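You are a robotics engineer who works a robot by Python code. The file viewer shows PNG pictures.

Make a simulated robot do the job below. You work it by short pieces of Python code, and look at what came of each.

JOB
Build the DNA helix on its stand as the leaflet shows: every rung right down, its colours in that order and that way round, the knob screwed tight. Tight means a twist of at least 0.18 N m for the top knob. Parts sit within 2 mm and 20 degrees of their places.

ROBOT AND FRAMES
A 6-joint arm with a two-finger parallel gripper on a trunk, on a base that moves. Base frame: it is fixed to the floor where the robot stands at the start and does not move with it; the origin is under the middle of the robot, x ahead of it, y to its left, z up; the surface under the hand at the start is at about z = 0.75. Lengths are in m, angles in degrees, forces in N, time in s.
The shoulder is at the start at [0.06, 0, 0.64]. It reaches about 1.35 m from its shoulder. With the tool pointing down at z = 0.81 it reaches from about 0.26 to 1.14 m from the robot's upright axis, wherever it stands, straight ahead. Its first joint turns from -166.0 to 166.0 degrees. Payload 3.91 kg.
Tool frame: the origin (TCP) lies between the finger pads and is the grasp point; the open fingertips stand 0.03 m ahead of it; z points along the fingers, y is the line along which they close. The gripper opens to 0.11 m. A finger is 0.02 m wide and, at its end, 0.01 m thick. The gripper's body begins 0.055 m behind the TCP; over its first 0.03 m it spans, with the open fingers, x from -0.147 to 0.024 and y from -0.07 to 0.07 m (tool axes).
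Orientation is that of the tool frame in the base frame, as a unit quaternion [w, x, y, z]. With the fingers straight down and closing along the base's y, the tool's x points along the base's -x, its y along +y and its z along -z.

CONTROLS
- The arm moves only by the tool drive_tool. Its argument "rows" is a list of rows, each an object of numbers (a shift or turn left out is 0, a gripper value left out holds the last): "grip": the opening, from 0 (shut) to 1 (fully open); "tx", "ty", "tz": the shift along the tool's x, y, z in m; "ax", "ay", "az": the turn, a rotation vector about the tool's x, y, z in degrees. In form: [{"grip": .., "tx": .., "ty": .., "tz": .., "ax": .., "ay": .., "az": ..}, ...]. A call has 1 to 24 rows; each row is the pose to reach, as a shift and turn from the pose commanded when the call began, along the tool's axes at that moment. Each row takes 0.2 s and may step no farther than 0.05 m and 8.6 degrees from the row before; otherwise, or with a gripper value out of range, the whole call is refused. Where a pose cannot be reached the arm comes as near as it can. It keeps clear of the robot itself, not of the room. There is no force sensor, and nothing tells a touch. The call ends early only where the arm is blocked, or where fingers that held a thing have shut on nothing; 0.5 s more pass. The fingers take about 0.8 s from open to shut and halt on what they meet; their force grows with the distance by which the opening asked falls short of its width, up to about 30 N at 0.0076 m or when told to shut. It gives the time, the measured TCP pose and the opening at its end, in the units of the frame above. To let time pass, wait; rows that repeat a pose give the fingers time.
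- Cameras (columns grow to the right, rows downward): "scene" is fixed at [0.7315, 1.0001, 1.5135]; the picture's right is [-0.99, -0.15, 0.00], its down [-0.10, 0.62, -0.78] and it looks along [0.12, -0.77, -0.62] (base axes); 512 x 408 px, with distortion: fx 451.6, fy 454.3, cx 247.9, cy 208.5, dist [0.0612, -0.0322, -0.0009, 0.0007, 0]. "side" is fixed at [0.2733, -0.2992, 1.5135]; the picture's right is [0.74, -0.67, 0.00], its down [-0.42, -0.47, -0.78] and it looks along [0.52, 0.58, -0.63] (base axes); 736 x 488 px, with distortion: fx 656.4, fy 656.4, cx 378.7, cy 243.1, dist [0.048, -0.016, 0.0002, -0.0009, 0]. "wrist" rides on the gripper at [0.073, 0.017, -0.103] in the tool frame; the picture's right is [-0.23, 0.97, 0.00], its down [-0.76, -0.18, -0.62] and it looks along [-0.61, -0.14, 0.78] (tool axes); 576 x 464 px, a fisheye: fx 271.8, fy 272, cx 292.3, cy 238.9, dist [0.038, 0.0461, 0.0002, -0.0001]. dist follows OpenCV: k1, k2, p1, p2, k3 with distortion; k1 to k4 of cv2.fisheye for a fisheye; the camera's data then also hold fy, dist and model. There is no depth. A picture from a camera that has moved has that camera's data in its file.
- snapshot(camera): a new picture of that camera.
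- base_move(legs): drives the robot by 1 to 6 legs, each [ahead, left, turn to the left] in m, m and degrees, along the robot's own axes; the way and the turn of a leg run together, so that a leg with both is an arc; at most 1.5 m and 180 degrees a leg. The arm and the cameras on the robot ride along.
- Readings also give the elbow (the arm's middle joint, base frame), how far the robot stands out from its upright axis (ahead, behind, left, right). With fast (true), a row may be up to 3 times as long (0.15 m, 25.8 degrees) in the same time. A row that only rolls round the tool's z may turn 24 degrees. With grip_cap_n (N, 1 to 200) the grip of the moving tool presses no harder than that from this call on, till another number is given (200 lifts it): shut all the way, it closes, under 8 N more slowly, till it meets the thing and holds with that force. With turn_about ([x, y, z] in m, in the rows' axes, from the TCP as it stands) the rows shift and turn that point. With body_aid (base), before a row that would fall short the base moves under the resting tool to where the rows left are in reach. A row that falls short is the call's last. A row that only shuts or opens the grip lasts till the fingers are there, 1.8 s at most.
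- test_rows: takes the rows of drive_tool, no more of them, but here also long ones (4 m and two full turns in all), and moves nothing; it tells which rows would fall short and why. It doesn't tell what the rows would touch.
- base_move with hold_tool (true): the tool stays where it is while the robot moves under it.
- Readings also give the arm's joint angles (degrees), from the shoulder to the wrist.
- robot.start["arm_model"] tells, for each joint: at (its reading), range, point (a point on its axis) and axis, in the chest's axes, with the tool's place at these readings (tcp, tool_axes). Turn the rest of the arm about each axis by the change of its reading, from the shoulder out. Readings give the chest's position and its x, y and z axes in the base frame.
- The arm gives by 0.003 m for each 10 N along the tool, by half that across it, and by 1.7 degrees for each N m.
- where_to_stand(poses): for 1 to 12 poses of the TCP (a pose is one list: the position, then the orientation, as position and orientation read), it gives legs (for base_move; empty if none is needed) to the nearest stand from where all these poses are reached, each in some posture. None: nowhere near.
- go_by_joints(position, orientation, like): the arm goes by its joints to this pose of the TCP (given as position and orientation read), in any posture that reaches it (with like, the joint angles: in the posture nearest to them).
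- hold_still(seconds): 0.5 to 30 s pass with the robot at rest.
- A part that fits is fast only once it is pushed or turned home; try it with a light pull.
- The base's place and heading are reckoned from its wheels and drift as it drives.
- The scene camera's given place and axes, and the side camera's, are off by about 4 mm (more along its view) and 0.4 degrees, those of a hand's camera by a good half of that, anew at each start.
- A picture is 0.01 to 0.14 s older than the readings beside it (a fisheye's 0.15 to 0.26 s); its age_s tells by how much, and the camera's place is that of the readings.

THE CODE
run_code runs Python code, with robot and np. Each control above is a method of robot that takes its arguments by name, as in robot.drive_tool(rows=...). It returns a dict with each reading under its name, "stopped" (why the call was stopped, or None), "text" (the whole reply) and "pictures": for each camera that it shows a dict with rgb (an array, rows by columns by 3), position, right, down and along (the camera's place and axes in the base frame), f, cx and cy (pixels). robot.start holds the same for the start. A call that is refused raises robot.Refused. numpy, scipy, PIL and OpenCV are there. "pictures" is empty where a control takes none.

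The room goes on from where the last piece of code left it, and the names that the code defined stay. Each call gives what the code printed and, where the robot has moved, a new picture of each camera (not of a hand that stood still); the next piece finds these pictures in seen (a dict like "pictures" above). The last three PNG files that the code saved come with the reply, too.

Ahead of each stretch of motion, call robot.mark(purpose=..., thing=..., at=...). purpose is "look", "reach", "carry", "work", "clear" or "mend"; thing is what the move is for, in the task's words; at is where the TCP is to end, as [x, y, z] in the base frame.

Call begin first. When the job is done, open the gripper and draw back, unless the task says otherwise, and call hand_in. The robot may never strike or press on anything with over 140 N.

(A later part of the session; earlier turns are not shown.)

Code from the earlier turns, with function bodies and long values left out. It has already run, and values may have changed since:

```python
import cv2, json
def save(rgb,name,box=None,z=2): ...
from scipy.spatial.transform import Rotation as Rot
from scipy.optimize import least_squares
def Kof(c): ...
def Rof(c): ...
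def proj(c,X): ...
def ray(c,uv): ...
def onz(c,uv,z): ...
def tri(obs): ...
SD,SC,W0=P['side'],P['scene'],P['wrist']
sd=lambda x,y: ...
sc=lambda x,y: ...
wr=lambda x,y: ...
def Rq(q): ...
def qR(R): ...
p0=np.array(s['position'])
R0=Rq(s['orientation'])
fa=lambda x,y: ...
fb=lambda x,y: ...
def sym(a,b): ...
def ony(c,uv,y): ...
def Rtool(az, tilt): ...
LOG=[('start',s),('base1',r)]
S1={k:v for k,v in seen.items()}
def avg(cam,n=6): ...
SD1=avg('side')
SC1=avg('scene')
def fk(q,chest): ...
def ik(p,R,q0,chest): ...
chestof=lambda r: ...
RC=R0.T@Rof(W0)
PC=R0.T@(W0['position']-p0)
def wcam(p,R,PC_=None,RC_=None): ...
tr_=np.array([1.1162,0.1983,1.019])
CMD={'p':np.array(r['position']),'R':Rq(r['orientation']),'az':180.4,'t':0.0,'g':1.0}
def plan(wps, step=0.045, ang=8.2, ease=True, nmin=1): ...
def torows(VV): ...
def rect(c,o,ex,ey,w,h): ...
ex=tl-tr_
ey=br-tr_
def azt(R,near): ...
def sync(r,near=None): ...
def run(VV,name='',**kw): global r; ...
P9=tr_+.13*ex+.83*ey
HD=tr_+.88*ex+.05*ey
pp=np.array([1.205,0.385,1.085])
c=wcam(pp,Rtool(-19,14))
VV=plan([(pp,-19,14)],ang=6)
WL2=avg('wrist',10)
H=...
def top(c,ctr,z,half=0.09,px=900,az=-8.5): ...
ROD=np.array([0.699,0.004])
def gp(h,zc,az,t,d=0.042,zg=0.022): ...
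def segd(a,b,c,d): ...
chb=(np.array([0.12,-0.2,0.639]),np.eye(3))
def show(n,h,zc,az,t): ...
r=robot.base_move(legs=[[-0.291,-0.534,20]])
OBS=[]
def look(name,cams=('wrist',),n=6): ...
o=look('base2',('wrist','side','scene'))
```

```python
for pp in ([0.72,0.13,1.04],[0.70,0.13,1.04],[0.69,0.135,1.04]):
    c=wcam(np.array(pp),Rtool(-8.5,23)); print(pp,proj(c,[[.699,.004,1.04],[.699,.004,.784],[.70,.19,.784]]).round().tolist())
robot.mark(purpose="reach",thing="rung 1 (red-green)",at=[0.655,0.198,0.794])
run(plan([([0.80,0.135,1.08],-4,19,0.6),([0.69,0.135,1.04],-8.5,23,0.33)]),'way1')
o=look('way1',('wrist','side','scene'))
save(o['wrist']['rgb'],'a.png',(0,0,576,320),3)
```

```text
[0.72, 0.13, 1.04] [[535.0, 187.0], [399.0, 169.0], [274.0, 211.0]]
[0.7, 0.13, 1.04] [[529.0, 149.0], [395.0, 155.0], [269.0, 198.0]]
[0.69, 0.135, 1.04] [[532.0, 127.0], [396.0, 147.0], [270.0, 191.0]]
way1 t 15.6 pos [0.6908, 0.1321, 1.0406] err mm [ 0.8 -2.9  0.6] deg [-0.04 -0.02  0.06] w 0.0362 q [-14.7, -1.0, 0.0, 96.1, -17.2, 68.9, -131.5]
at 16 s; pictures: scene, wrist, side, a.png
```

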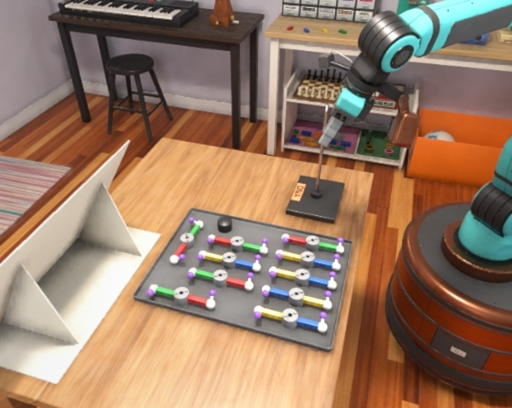

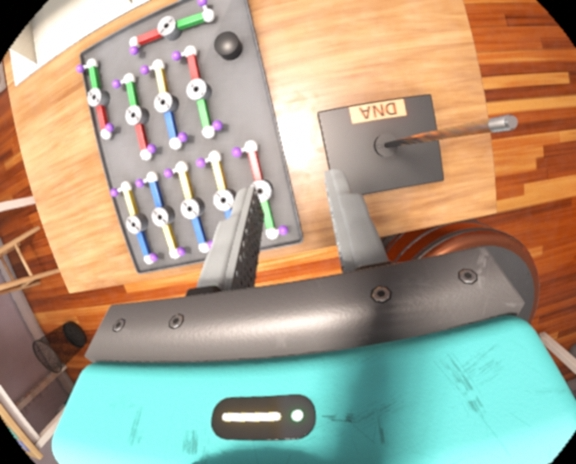

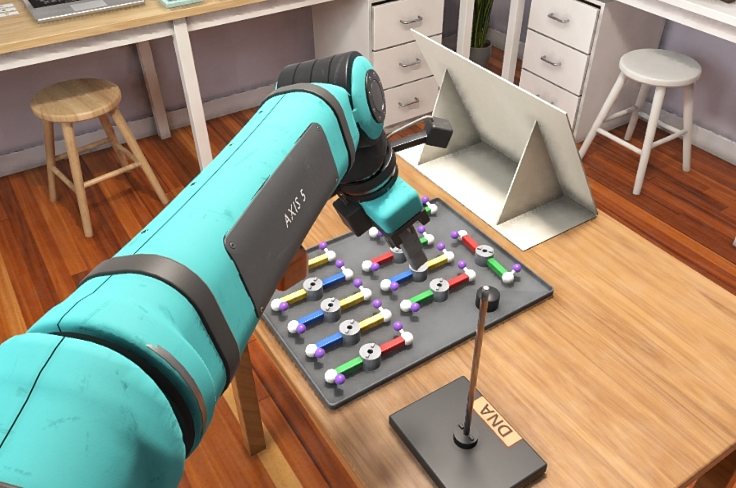

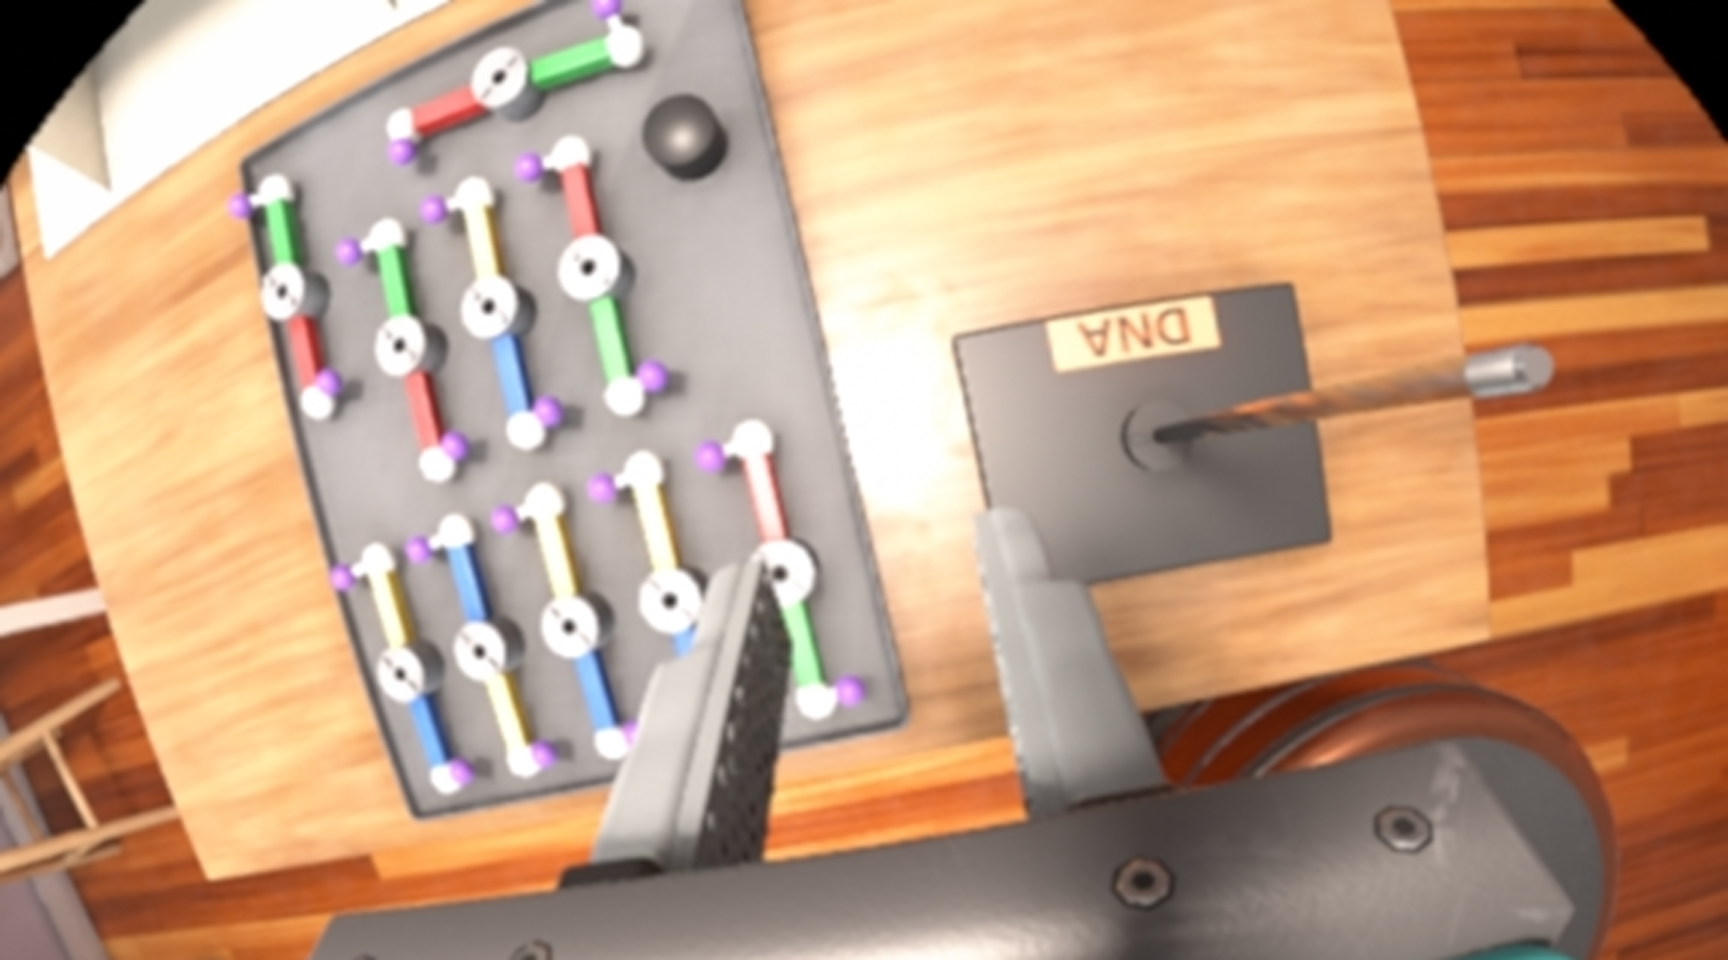

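```python
from scipy import ndimage as ndi
def rad_px(c,X,rm):
    X=np.array(X,float); d=X-c['position']; d/=np.linalg.norm(d); e=np.cross(d,[0.3,0.2,1]); e/=np.linalg.norm(e)
    return np.linalg.norm(proj(c,X+e*rm)[0]-proj(c,X)[0])
def patch(c,uv,h,z=4):
    g=np.arange(-h*z,h*z+1)/z; X,Y=np.meshgrid(g+uv[0],g+uv[1])
    return cv2.remap(c['rgb'].astype(np.float32),X.astype(np.float32),Y.astype(np.float32),cv2.INTER_CUBIC,borderMode=cv2.BORDER_REPLICATE),X,Y
def blob(c,X3,kind,tol=1.3):
    uv=proj(c,X3)[0]; rp=rad_px(c,X3,0.007 if kind=='p' else 0.0042); Hh,Ww=c['rgb'].shape[:2]
    if not(rp*1.3<uv[0]<Ww-rp*1.3 and rp*1.3<uv[1]<Hh-rp*1.3): return None
    im,X,Y=patch(c,uv,int(np.ceil(rp*2.6+1)))
    D=np.hypot(X-uv[0],Y-uv[1])
    if kind=='p':
        f=np.minimum(im[...,2]-im[...,1],1.8*(im[...,0]-im[...,1])); pk=np.percentile(f[D<rp*tol],90)
        if pk<40: return None
        m=f>pk*0.5
    else:
        g=im.mean(2); lo=g[D<rp*tol].min(); hi=np.percentile(g[(D>1.5*rp)&(D<2.6*rp)],60)
        if hi-lo<50: return None
        m=g<lo+0.4*(hi-lo)
    lab,n=ndi.label(ndi.binary_fill_holes(m)); best=None
    for i in range(1,n+1):
        k=lab==i; a=k.sum()/16/(np.pi*rp**2); cc=np.array([X[k].mean(),Y[k].mean()]); dd=np.linalg.norm(cc-uv)
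        if k[0].any() or k[-1].any() or k[:,0].any() or k[:,-1].any(): continue
        if (0.72 if kind=='p' else 0.3)<a<1.6 and dd<rp*tol and (best is None or dd<best[0]): best=(dd,cc)
    return None if best is None else best[1]
Wc=o['wrist']
man={0:(779,573),1:(669,600),2:(568,626),3:(479,651),4:(399,674),5:(588,267),6:(488,305),7:(399,345),8:(281,291),9:(498,76)}
RG={k:np.r_[onz(Wc,((x+.5)/3-.5,(y+.5)/3-.5),0.7835)[0][:2],-8.5 if k<9 else -98.5] for k,(x,y) in man.items()}
for k in RG: print(k,RG[k],RG[k][:2]-H[k])
def rpts(g,z,rp=0.066,zp=0.0):
    a=np.radians(g[2]+18); u=np.array([np.cos(a),np.sin(a),0])*rp; c=np.array([g[0],g[1],z])
    return [c,c+u+[0,0,zp],c-u+[0,0,zp]]
def detect(c,G,z,tol=1.3):
    out=[]
    for k,g in G.items():
        for j,X in enumerate(rpts(g,z)):
            b=blob(c,X,'h' if j==0 else 'p',tol)
            if b is not None: out.append((k,j,b))
    return out
G0={k:np.r_[H[k],-8.5 if k<9 else -98.5] for k in H}
DET={'side':detect(SD1,G0,.7835),'scene':detect(SC1,G0,.7835,1.6),'w0':detect(W0,G0,.7835),'w1':detect(S1['wrist'],G0,.7835,1.8)}
for ob in OBS: ob['det']=detect(ob['wrist'],RG,.7835,1.8)
print({k:len(v) for k,v in DET.items()},[len(ob['det']) for ob in OBS])
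save(o['scene']['rgb'],'a.png',(300,10,430,160),8)
save(o['side']['rgb'],'b.png',(320,90,510,310),6)
save(OBS[0]['side']['rgb'],'c.png',(500,0,630,180),7)
```

```text
0 [ 0.7066  0.2009 -8.5   ] [0.0057 0.0094]
1 [ 0.7143  0.2574 -8.5   ] [0.0051 0.0087]
2 [ 0.7222  0.3143 -8.5   ] [0.0043 0.0086]
3 [ 0.7295  0.3706 -8.5   ] [0.0028 0.008 ]
4 [ 0.7372  0.4277 -8.5   ] [0.0017 0.0079]
5 [ 0.8824  0.2348 -8.5   ] [0.0041 0.0123]
6 [ 0.8906  0.2914 -8.5   ] [0.0038 0.0113]
7 [ 0.8976  0.3483 -8.5   ] [0.0021 0.0118]
8 [ 0.9671  0.4111 -8.5   ] [0.0009 0.0126]
9 [  1.0034   0.2451 -98.5   ] [0.0046 0.0148]
{'side': 30, 'scene': 21, 'w0': 15, 'w1': 20} [18, 27]
at 16 s; pictures: a.png, b.png, c.png
```

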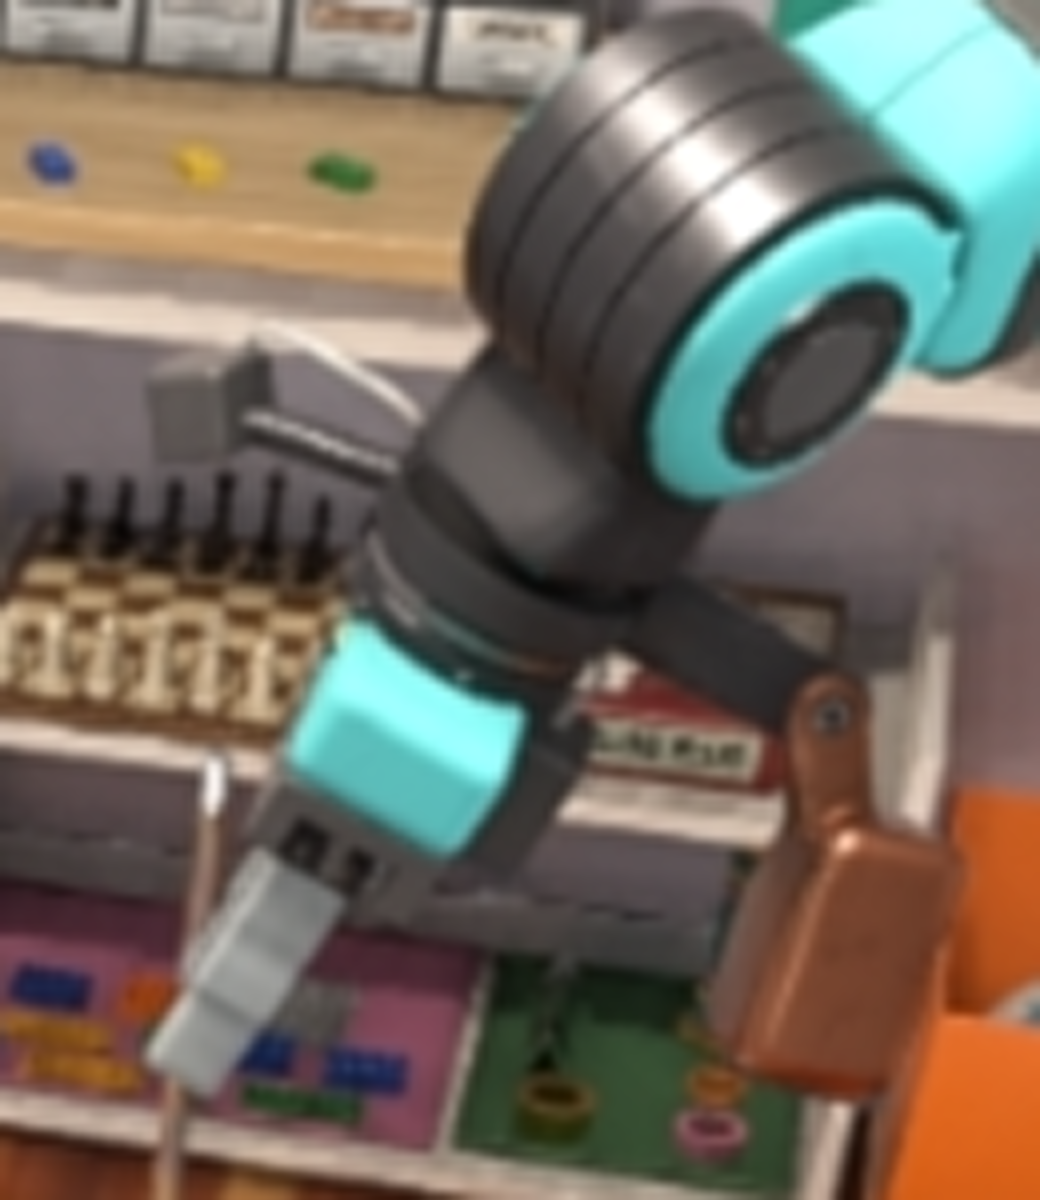

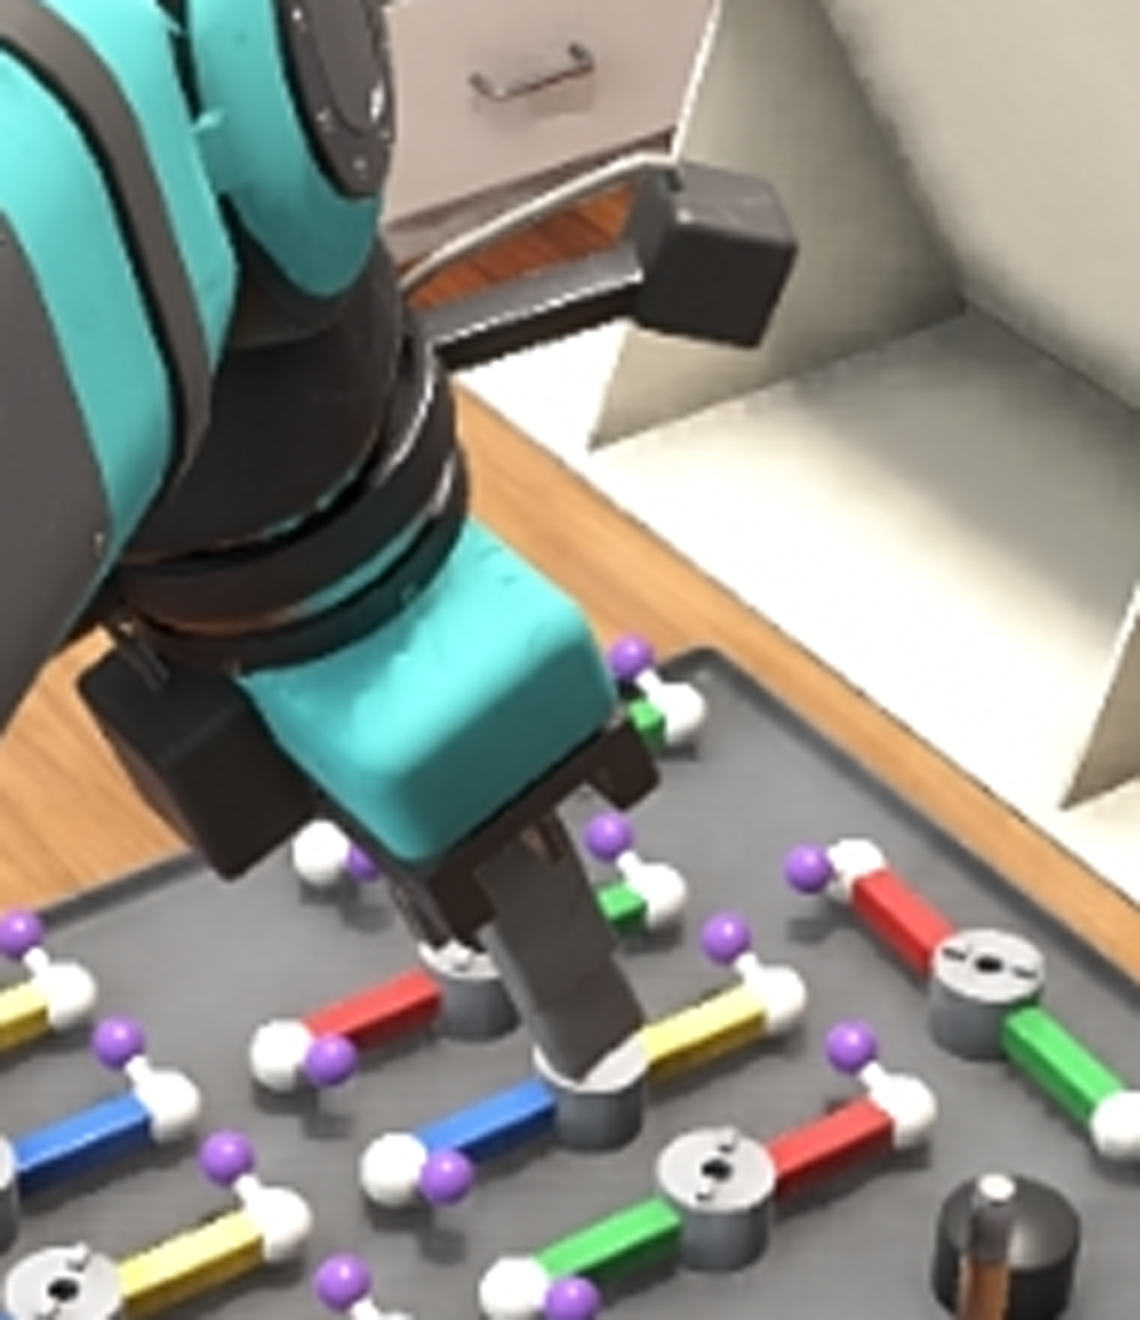

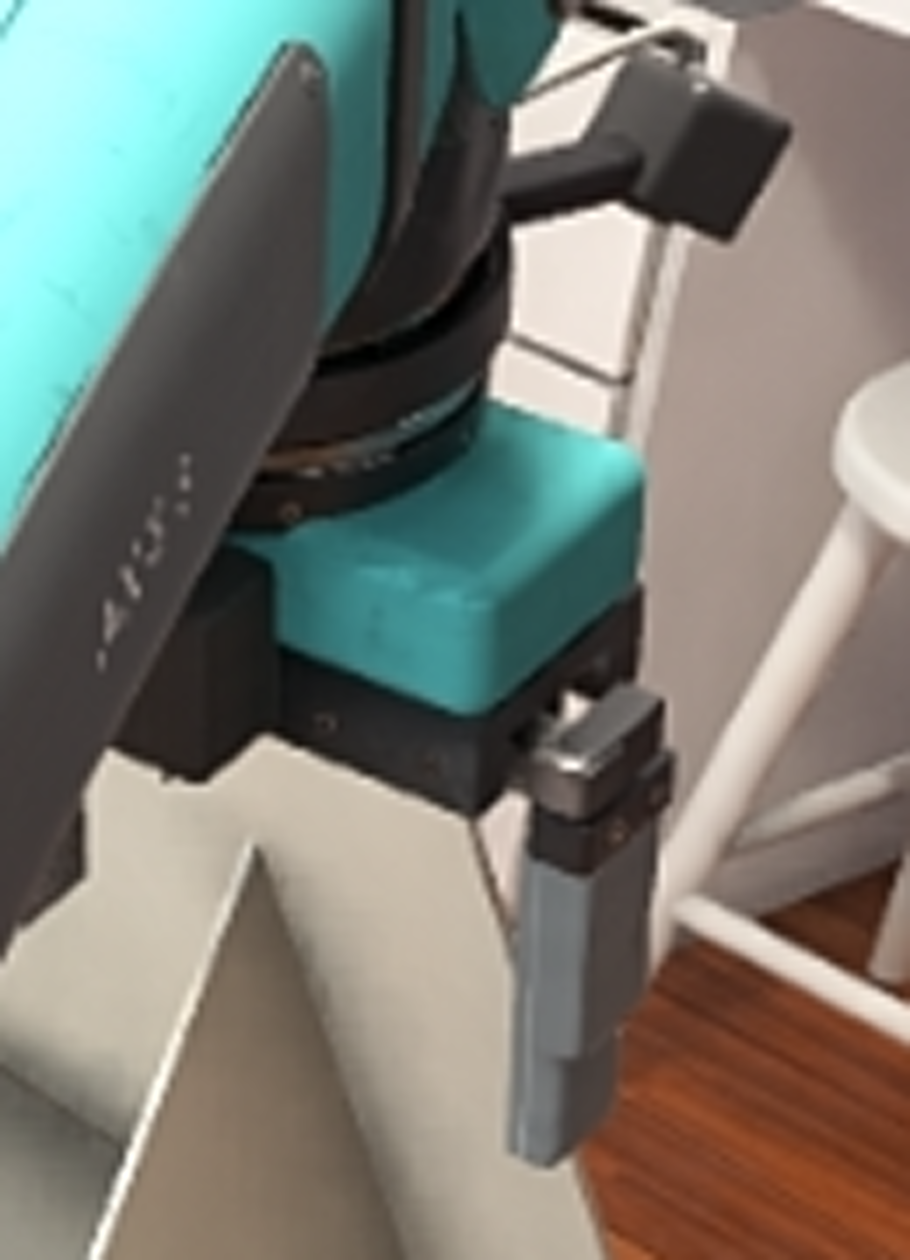

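```python
def zp(x0,y0,z): return lambda x,y:np.array((x0+(x+.5)/z-.5,y0+(y+.5)/z-.5))
def adj(c,v,ctr=np.array([.8,.2,.78])):
    # v: 6 small errors of the camera, then yaw, dx, dy of the floor frame
    M=Rot.from_rotvec(v[3:6],degrees=True).as_matrix()@Rof(c); p=c['position']+v[:3]*1e-3
    Z=Rot.from_euler('z',v[6],degrees=True).as_matrix(); M=Z@M; p=ctr+Z@(p-ctr)+np.r_[v[7:9],0]*1e-3
    d={k:c[k] for k in('f','fy','cx','cy','dist','model')}; d.update(position=p,right=M[:,0],down=M[:,1],along=M[:,2]); return d
RODOBS=[('side','top',zp(420,270,7)(462,127),.4),('scene','top',zp(300,10,8)(215,760),.7),(1,'top',zp(0,0,3)(1536,367),1.),
        ('side','col',zp(420,270,7)(322,1140),.7),('scene','col',sc(984,417),.7),(1,'col',zp(0,0,3)(1159,436),.8)]
FING=[(np.array([.01,-.0551,.03]),wr(335,362)),(np.array([-.01,-.0551,.03]),wr(388,465)),(np.array([.01,.0551,.03]),wr(1130,195)),(np.array([-.01,.0551,.03]),wr(1137,330)),
      (np.array([.01,-.0181,.03]),zp(0,0,3)(762,555)),(np.array([.01,.0181,.03]),zp(0,0,3)(977,515))]
HANDOBS=[(1,'scene',[.01,-.026,.03],zp(300,10,8)(146,1054)),(1,'scene',[-.01,-.026,.03],zp(300,10,8)(205,1099)),(1,'side',[-.01,.026,.03],zp(320,90,6)(583,1085)),(1,'side',[.01,.026,.03],zp(320,90,6)(647,1035)),
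 (0,'side',[-.01,.0551,.03],zp(500,0,7)(508,1152)),(0,'side',[-.01,.063,.03],zp(500,0,7)(548,1170)),(0,'side',[.01,.063,.03],zp(500,0,7)(612,1120))]
def unpack(x):
    B={}; B['rg']=x[:30].reshape(10,3)*[1e-3,1e-3,1]; B['z'],B['rp'],B['zp']=x[30:33]*1e-3
    B['rod']=x[33:37]*1e-3
    B['PC']=PC+x[37:40]*1e-3; B['RC']=Rot.from_rotvec(x[40:43],degrees=True).as_matrix()@RC
    B['side']=adj(SD,np.r_[x[43:49],x[55:58]]); B['scene']=adj(SC,np.r_[x[49:55],x[55:58]])
    B['w0']=adj(wcam(p0,R0,B['PC'],B['RC']),np.r_[x[58:64],x[55:58]]); B['w1']=adj(wcam(np.array(LOG[1][1]['position']),Rq(LOG[1][1]['orientation']),B['PC'],B['RC']),np.r_[x[64:70],x[70:73]])
    for i,ob in enumerate(OBS):
        v=x[73+6*i:79+6*i]; Rw=Rof(ob['wrist'])@RC.T; pw=ob['wrist']['position']-Rw@PC
        B['T',i]=(pw+v[:3]*1e-3,Rot.from_rotvec(v[3:],degrees=True).as_matrix()@Rw); B[i]=wcam(*B['T',i],B['PC'],B['RC'])
    return B
def resid(x,parts=False):
    B=unpack(x); X=np.array([rpts(g,B['z'],B['rp'],B['zp']) for g in B['rg']]); out={}
    for n,D in list(DET.items())+[(i,ob['det']) for i,ob in enumerate(OBS)]:
        if D: out[n]=((proj(B[n],[X[k,j] for k,j,_ in D])-[b for _,_,b in D])/.3).ravel()
    out['rod']=np.concatenate([(proj(B[n],[*B['rod'][:2],B['rod'][2 if w=='top' else 3]])[0]-uv)/sg for n,w,uv,sg in RODOBS])
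    c=wcam(np.zeros(3),np.eye(3),B['PC'],B['RC']); out['fing']=np.concatenate([(proj(c,a)[0]-uv)/1.2 for a,uv in FING])
    out['hand']=np.concatenate([(proj(B[n],B['T',i][0]+B['T',i][1]@a)[0]-uv)/1. for i,n,a,uv in HANDOBS])
    sg=np.r_[[2]*3,[.25]*3,[4]*3,[.4]*3,[4]*3,[.4]*3,3,30,30,[.7]*3,[.12]*3,[.7]*3,[.12]*3,3,30,30,np.tile([.5]*3+[.1]*3,len(OBS))]
    out['prior']=x[37:]/sg
    return out if parts else np.concatenate(list(out.values()))
XB=np.r_[(np.array([RG[k] for k in range(10)])*[1e3,1e3,1]).ravel(),783.5,66,0,707,14,1039,783.5,np.zeros(36)]
def BA(v=True):
    global XB,B
    XB=np.r_[XB,np.zeros(73+6*len(OBS)-len(XB))]
    o_=least_squares(resid,XB,loss='soft_l1',f_scale=1.5,max_nfev=25); XB=o_.x; B=unpack(XB)
    for k in range(10): RG[k]=B['rg'][k]
    sdv=np.sqrt(np.diag(np.linalg.pinv(o_.jac.T@o_.jac)))
    pr=resid(XB,True); print({k:round(float(np.sqrt((a**2).mean())),2) for k,a in pr.items()})
    print('z,rp,zp',XB[30:33].round(1),'rod',XB[33:37].round(1),'+-',sdv[33:37].round(1),'cam',XB[37:43].round(2))
    if v: print(B['rg']); print('fixed',XB[43:58].round(2)); print('poses',XB[73:].reshape(-1,6).round(2)); print(pr['rod'].round(1),pr['fing'].round(1),pr['hand'].round(1))
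BA()
def camB(n,rgb): c=dict(B[n]); c['rgb']=rgb; return c
DET={'side':detect(camB('side',SD1['rgb']),RG,B['z'],.7),'scene':detect(camB('scene',OBS[0]['scene']['rgb']),RG,B['z'],.7),'w0':detect(camB('w0',W0['rgb']),RG,B['z'],.7),'w1':detect(camB('w1',S1['wrist']['rgb']),RG,B['z'],.7)}
for i,ob in enumerate(OBS): ob['det']=detect(camB(i,ob['wrist']['rgb']),RG,B['z'],.7)
BA()
```

```text
{'side': 0.49, 'scene': 0.34, 'w0': 0.5, 'w1': 0.64, 0: 0.48, 1: 0.37, 'rod': 0.74, 'fing': 1.18, 'hand': 1.16, 'prior': 0.53}
z,rp,zp [777.5  65.8   0.3] rod [ 706.5   15.3 1036.8  780.7] +- [0.7 0.8 0.9 2. ] cam [-1.05 -0.32  2.81  0.2  -0.25 -0.07]
[[   0.7046    0.2042   -8.2132]
 [   0.7123    0.2614   -8.1291]
 [   0.7199    0.3187   -8.0076]
 [   0.7273    0.3759   -8.0432]
 [   0.735     0.4333   -8.0703]
 [   0.882     0.2388   -8.0835]
 [   0.8896    0.2961   -8.1171]
 [   0.8971    0.3532   -8.0502]
 [   0.9669    0.416    -8.3972]
 [   1.0031    0.249  -101.757 ]]
fixed [ 5.54  1.66 -4.92 -0.15  0.14 -0.12 -1.44  1.69 -1.14  0.09  0.01 -0.03  1.21  3.28 16.96]
poses [[-0.07 -0.34  0.37  0.01  0.02  0.05]
 [ 0.07  0.33 -0.02  0.12  0.01  0.01]]
[ 0.  -0.1  0.5 -1.4 -0.7 -0.1 -0.2  0.8 -0.2 -1.7  0.1  0. ] [ 1.6 -0.8  1.7  0.6 -0.4  0.2 -0.9 -0.7  2.  -0.1 -2.2 -0.5] [ 0.3  0.1  1.  -1.  -3.   0.2 -0.3 -2.2  0.2  0.4 -0.2  0.3  0.2 -1.5]
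{'side': 0.56, 'scene': 0.34, 'w0': 0.48, 'w1': 0.61, 0: 0.49, 1: 0.36, 'rod': 0.76, 'fing': 1.18, 'hand': 1.18, 'prior': 0.54}
z,rp,zp [777.4  65.8   0.2] rod [ 706.6   15.2 1036.8  780.5] +- [0.7 0.8 0.9 2. ] cam [-1.09 -0.37  2.79  0.19 -0.24 -0.08]
[[   0.7046    0.2042   -8.2043]
 [   0.7123    0.2614   -8.1115]
 [   0.7198    0.3187   -7.9878]
 [   0.7273    0.376    -8.0163]
 [   0.735     0.4334   -8.0339]
 [   0.882     0.2388   -8.0956]
 [   0.8896    0.2961   -8.0899]
 [   0.8971    0.3532   -8.0836]
 [   0.9669    0.4161   -8.3849]
 [   1.0032    0.249  -101.7491]]
fixed [ 5.54  1.74 -4.52 -0.17  0.15 -0.12 -0.96  1.6  -1.13  0.1   0.05 -0.02  1.22  3.27 16.95]
poses [[-0.08 -0.33  0.37  0.01  0.02  0.04]
 [ 0.08  0.32 -0.03  0.13  0.03  0.01]]
[ 0.  -0.1  0.7 -1.5 -0.7 -0.2 -0.2  0.8 -0.2 -1.7  0.  -0. ] [ 1.6 -0.8  1.6  0.6 -0.4  0.2 -0.9 -0.7  2.  -0.1 -2.2 -0.5] [ 0.4  0.   1.1 -1.  -3.1  0.2 -0.3 -2.2  0.1  0.4 -0.3  0.3  0.2 -1.5]
at 16 s; pictures: none, as the robot has not moved
```

```python
def cube(v):
    h,a,b=v[:3]; o_=PC+np.array([v[3],0,0])
    f=lambda sr,sd_,al:o_+RC@np.array([sr*h,sd_*h,-al])
    return f,a,b
def cres(v):
    f,a,b=cube(v); p_,R_=B['T',1]; z1=zp(320,90,6); z2=zp(300,10,8)
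    L=[('side',f(1,1,b),z1(680,222)),('side',f(1,-1,b),z1(798,245)),('side',f(1,-1,a),z1(757,348)),('side',f(1,1,a),z1(640,324)),('side',f(-1,-1,b),z1(773,181)),
       ('scene',f(-1,-1,b),z2(148,378)),('scene',f(-1,-1,a),z2(160,462)),('scene',f(-1,1,a),z2(248,457))]
    return np.concatenate([proj(B[n],p_+R_@X)[0]-uv for n,X,uv in L])
oc=least_squares(cres,[.012,.002,.026,0]); print(oc.x,oc.fun.round(1))
f,a,b=cube(oc.x); g=np.linspace(-1,1,15)
CUBE=np.array([f(i,j,k) for i in g for j in g for k in np.linspace(a,b,15)])
for t,d in [(20,.037),(22,.0365),(23,.036),(25,.0355),(27,.035),(30,.034)]:
    R=Rtool(0,t); Pw=gp((0,0),0,0,t,d,.025)+CUBE@R.T
    print(t,'gap mm %.1f'%(1000*(np.hypot(Pw[:,0],Pw[:,1]).min()-.004)),'height',Pw[:,2].min().round(3),Pw[:,2].max().round(3))
TH,DD,ZG=27,0.0345,0.025
g1=gp(RG[0],B['z']-.012,RG[0][2],TH,DD,ZG); print(g1)
pre=g1-0.04*Rtool(RG[0][2],TH)[:,2]
robot.mark(purpose="reach",thing="rung 1 (red-green)",at=list(g1))
run(plan([(pre+[0.005,-0.01,0.08],RG[0][2],26),(pre,RG[0][2],TH)]),'pre1')
o=look('pre1',('wrist','side','scene'))
def wnow(o):
    Rw=Rof(o['wrist'])@RC.T; pw=o['wrist']['position']-Rw@PC; c=wcam(pw,Rw,B['PC'],B['RC']); c['rgb']=o['wrist']['rgb']; return c
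LEFT=set(range(10))
o['det']=detect(wnow(o),{k:RG[k] for k in LEFT},B['z'],.8); print(len(o['det']))
BA()
save(o['wrist']['rgb'],'a.png',(130,0,460,290),4)
```

```text
[ 0.0108  0.0049  0.0255 -0.0017] [ 2.4  2.2  1.3 -0.2  0.8  0.1  2.   2.9 -3.5 -1.1  1.3 -1.6  1.1 -1.4  0.2 -1.8]
20 gap mm 5.0 height 0.144 0.172
22 gap mm 6.5 height 0.145 0.173
23 gap mm 7.6 height 0.146 0.173
25 gap mm 10.3 height 0.147 0.174
27 gap mm 13.9 height 0.147 0.174
30 gap mm 20.3 height 0.148 0.174
[0.6592 0.2107 0.7877]
pre1 t 17.4 pos [0.643, 0.2095, 0.8221] err mm [ 1.8 -3.8 -1.2] deg [ 0.    0.32 -0.06] w 0.0362 q [-24.2, 4.1, 0.0, 114.3, -29.0, 48.8, -109.1]
15
{'side': 0.52, 'scene': 0.37, 'w0': 0.48, 'w1': 0.66, 0: 0.52, 1: 0.35, 2: 0.4, 'rod': 0.79, 'fing': 1.31, 'hand': 1.24, 'prior': 0.56}
z,rp,zp [776.1  66.    0.3] rod [ 706.4   14.4 1036.5  779.6] +- [0.7 0.7 0.9 1.8] cam [-0.78 -0.67  2.29  0.16 -0.23 -0.18]
[[   0.704     0.2037   -8.1154]
 [   0.7116    0.2611   -8.0269]
 [   0.7192    0.3186   -7.9174]
 [   0.7265    0.3761   -7.8994]
 [   0.7342    0.4337   -8.0153]
 [   0.8819    0.2388   -8.0049]
 [   0.8895    0.2964   -8.107 ]
 [   0.8969    0.3536   -8.0631]
 [   0.9668    0.4167   -8.288 ]
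 [   1.0034    0.2492 -101.6549]]
fixed [ 4.98  0.36 -3.45 -0.2   0.14 -0.07 -1.06  3.82 -0.01  0.11  0.07  0.03  1.26  2.46 16.6 ]
poses [[ 0.03 -0.43  0.24  0.    0.01  0.04]
 [-0.31 -0.01 -0.21  0.09  0.05  0.02]
 [ 0.28  0.44  0.61  0.03  0.01  0.03]]
[ 0.2 -0.1  0.7 -1.6 -0.7 -0.  -0.3  0.7 -0.2 -1.8 -0.1  0. ] [ 2.  -0.9  2.   0.4 -0.4  0.4 -1.  -0.6  2.4 -0.1 -2.  -0.4] [ 0.4 -0.   1.1 -1.1 -3.1 -0.1 -0.4 -2.5  0.   0.3 -0.4  0.2  0.  -1.5]
at 17 s; pictures: scene, wrist, side, a.png
```

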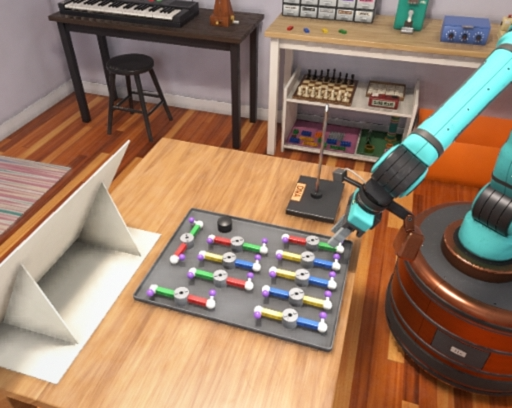

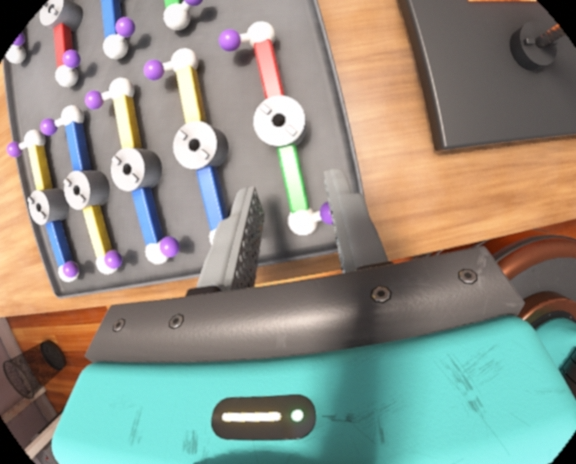

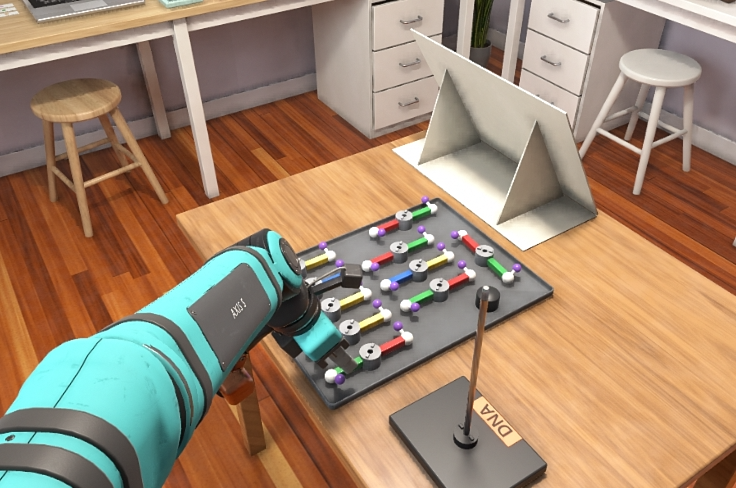

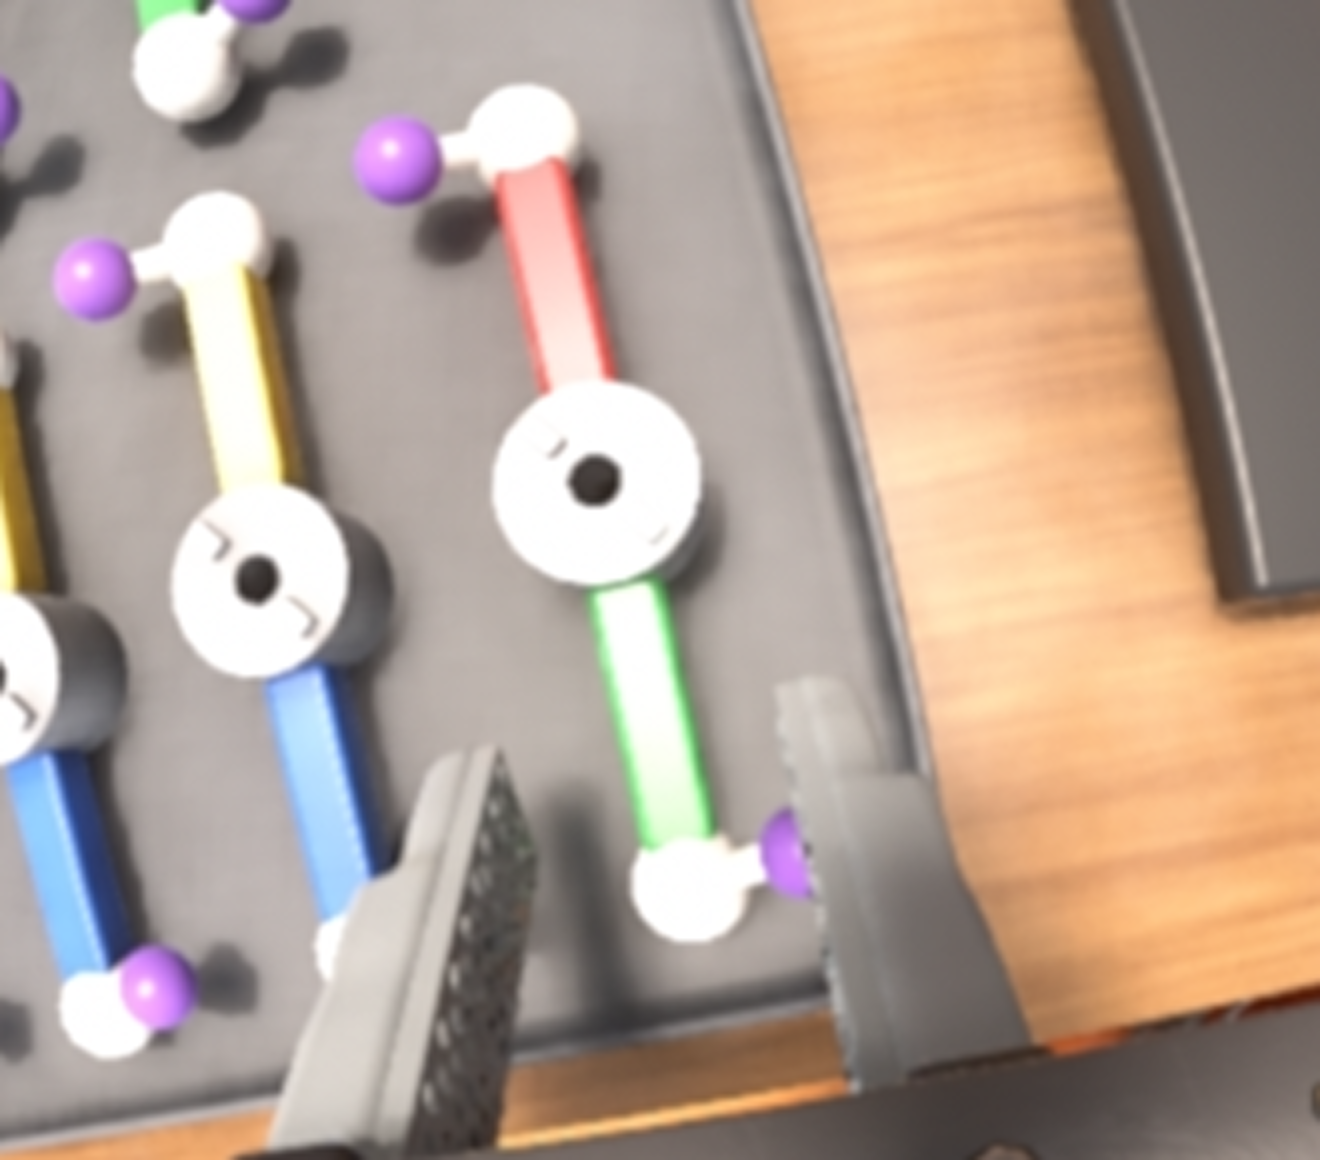

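```python
for n,rr in LOG:
    if 'wrist' not in rr['pictures']: print(n,'no pic'); continue
    c=rr['pictures']['wrist']; R_=Rq(rr['orientation']); p_=np.array(rr['position'])
    print(n,(R_.T@(c['position']-p_)*1000).round(1),Rot.from_matrix(R_.T@Rof(c)@RC.T).as_rotvec(degrees=True).round(2),((fk(rr['joint angles'],chestof(rr))[0]-p_)*1000).round(1),rr['robot x, y, heading'],rr['chest position'])
for ob in OBS:
    c=ob['wrist']; Rw=Rof(c)@RC.T; pw=c['position']-Rw@PC
    print(ob['name'],(ob['R'].T@(c['position']-ob['p'])*1000).round(1),Rot.from_matrix(ob['R'].T@Rw).as_rotvec(degrees=True).round(2),'cam-based err',((pw-ob['cmd']['p'])*1000).round(1),Rot.from_matrix(Rw@ob['cmd']['R'].T).as_rotvec(degrees=True).round(2))
for i in range(3):
    c=robot.snapshot(camera='wrist')['pictures']['wrist']; print(c['position'],c['along'])
print(seen['wrist']['position'],seen['wrist']['along']); print(r['text'])
```

```text
start [  71.8   16.8 -102.8] [0. 0. 0.] [-3.3 -2.4  2.7] [-0.0005, 0.0004, -0.1] [0.061, -0.0007, 0.6395]
base1 no pic
leaf no pic
leaf2 no pic
base2 no pic
way1 no pic
pre1 no pic
base2 [  73.4   16.9 -100.9] [-0.09 -0.15 -0.01] cam-based err [ 1.8 -0.2 -1.3] [-0.1   0.15 -0.01]
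way1 [  73.    15.8 -101.3] [-0.17 -0.17 -0.02] cam-based err [ 2.2 -2.5 -0.3] [-0.18  0.17  0.01]
pre1 [  72.8   16.2 -101.7] [-0.1  -0.07  0.17] cam-based err [ 3.2 -3.3 -1.7] [ 0.    0.4  -0.26]
[0.6599 0.1908 0.9457] [-0.1673  0.1677 -0.9715]
[0.6599 0.1908 0.9457] [-0.1673  0.1677 -0.9715]
[0.6599 0.1908 0.9457] [-0.1673  0.1677 -0.9715]
[0.6599 0.1908 0.9457] [-0.1673  0.1677 -0.9715]
time: 17.4
position: [0.643, 0.2095, 0.8221]
orientation: [0.017, 0.97, -0.07, 0.23]
gripper_width: 0.0362
joint angles: [-24.2, 4.1, 0.0, 114.3, -29.0, 48.8, -109.1]
elbow: [0.1995, -0.1362, 1.228]
joints allow a turn about the tool's z of: [280.0, -60.0]
robot x, y, heading: [0.0801, -0.2225, 21.3]
stands out: [0.716, 0.305, 0.333, 0.305]
chest position: [0.137, -0.2009, 0.6393]
chest axes: [[0.9308, 0.3655, -0.0031], [-0.3655, 0.9308, -0.0009], [0.0025, 0.002, 1.0]]
at 17 s; pictures: none, as the robot has not moved
```

```python
PC=np.array([.0728,.0167,-.1025]); RC=Rot.from_rotvec([-.09,-.1,.035],degrees=True).as_matrix()@RC
def fuse(ob):
    Rw=Rof(ob['wrist'])@RC.T; Rm=Rot.from_matrix([Rw,ob['R']]).mean().as_matrix()
    return (ob['wrist']['position']-Rm@PC+ob['p'])/2,Rm
for ob in OBS: ob['T']=fuse(ob)
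def unpack(x):
    B={}; B['rg']=x[:30].reshape(10,3)*[1e-3,1e-3,1]; B['z'],B['rp'],B['zp']=x[30:33]*1e-3
    B['rod']=x[33:37]*1e-3
    B['PC']=PC+x[37:40]*1e-3; B['RC']=Rot.from_rotvec(x[40:43],degrees=True).as_matrix()@RC
    B['side']=adj(SD,np.r_[x[43:49],x[55:58]]); B['scene']=adj(SC,np.r_[x[49:55],x[55:58]])
    B['w0']=adj(wcam(p0,R0,B['PC'],B['RC']),np.r_[x[58:64],x[55:58]]); B['w1']=adj(wcam(np.array(LOG[1][1]['position']),Rq(LOG[1][1]['orientation']),B['PC'],B['RC']),np.r_[x[64:70],x[70:73]])
    for i,ob in enumerate(OBS):
        v=x[73+6*i:79+6*i]; pw,Rw=ob['T']
        B['T',i]=(pw+v[:3]*1e-3,Rot.from_rotvec(v[3:],degrees=True).as_matrix()@Rw); B[i]=wcam(*B['T',i],B['PC'],B['RC'])
    return B
ALL=[]
def look(name,cams=('wrist','side','scene'),n=4,ba=False):
    o={'name':name,'cmd':dict(CMD),'det':[]}
    for c in cams: o[c]=avg(c,n)
    o['p']=np.array(r['position']);o['R']=Rq(r['orientation']);o['w']=r['gripper_width'];o['q']=r['joint angles']; o['T']=fuse(o)
    print(name,'fused',o['T'][0],'err',((o['T'][0]-CMD['p'])*1e3).round(1),Rot.from_matrix(o['T'][1]@CMD['R'].T).as_rotvec(degrees=True).round(2))
    ALL.append(o)
    if ba: OBS.append(o); o['det']=detect(wnow(o),{k:RG[k] for k in LEFT},B['z'],.8)
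    return o
def wnow(o):
    c=wcam(*o['T'],B['PC'],B['RC']); c['rgb']=o['wrist']['rgb']; return c
BA(False)
CMD['p']=B['T',2][0].copy()
g1=gp(RG[0],B['z']-.012,RG[0][2],TH,DD,ZG); print(CMD['p'],g1)
run(plan([(g1,RG[0][2],TH)],step=0.02),'down1')
o=look('down1')
save(o['wrist']['rgb'],'a.png',(180,0,420,290),4)
save(o['side']['rgb'],'b.png',(290,290,430,410),8)
save(o['scene']['rgb'],'c.png',(270,180,390,280),8)
```

```text
{'side': 0.53, 'scene': 0.37, 'w0': 0.46, 'w1': 0.66, 0: 0.51, 1: 0.35, 2: 0.4, 'rod': 0.79, 'fing': 1.29, 'hand': 1.24, 'prior': 0.58}
z,rp,zp [776.3  66.    0.3] rod [ 705.5   14.3 1036.8  779.8] +- [0.7 0.7 0.9 1.8] cam [-1.63 -0.74  2.06  0.2  -0.21 -0.24]
[0.6436 0.2102 0.8225] [0.6575 0.2101 0.7866]
down1 t 18.4 pos [0.6577, 0.2107, 0.7863] err mm [ 0.2  0.6 -0.3] deg [-0.15  0.11 -0.15] w 0.0362 q [-23.4, 6.6, 0.0, 115.6, -30.9, 44.8, -107.5]
down1 fused [0.6578 0.2107 0.786 ] err [ 0.3  0.6 -0.6] [-0.13  0.07 -0.01]
at 18 s; pictures: scene, wrist, side, a.png, b.png, c.png
```

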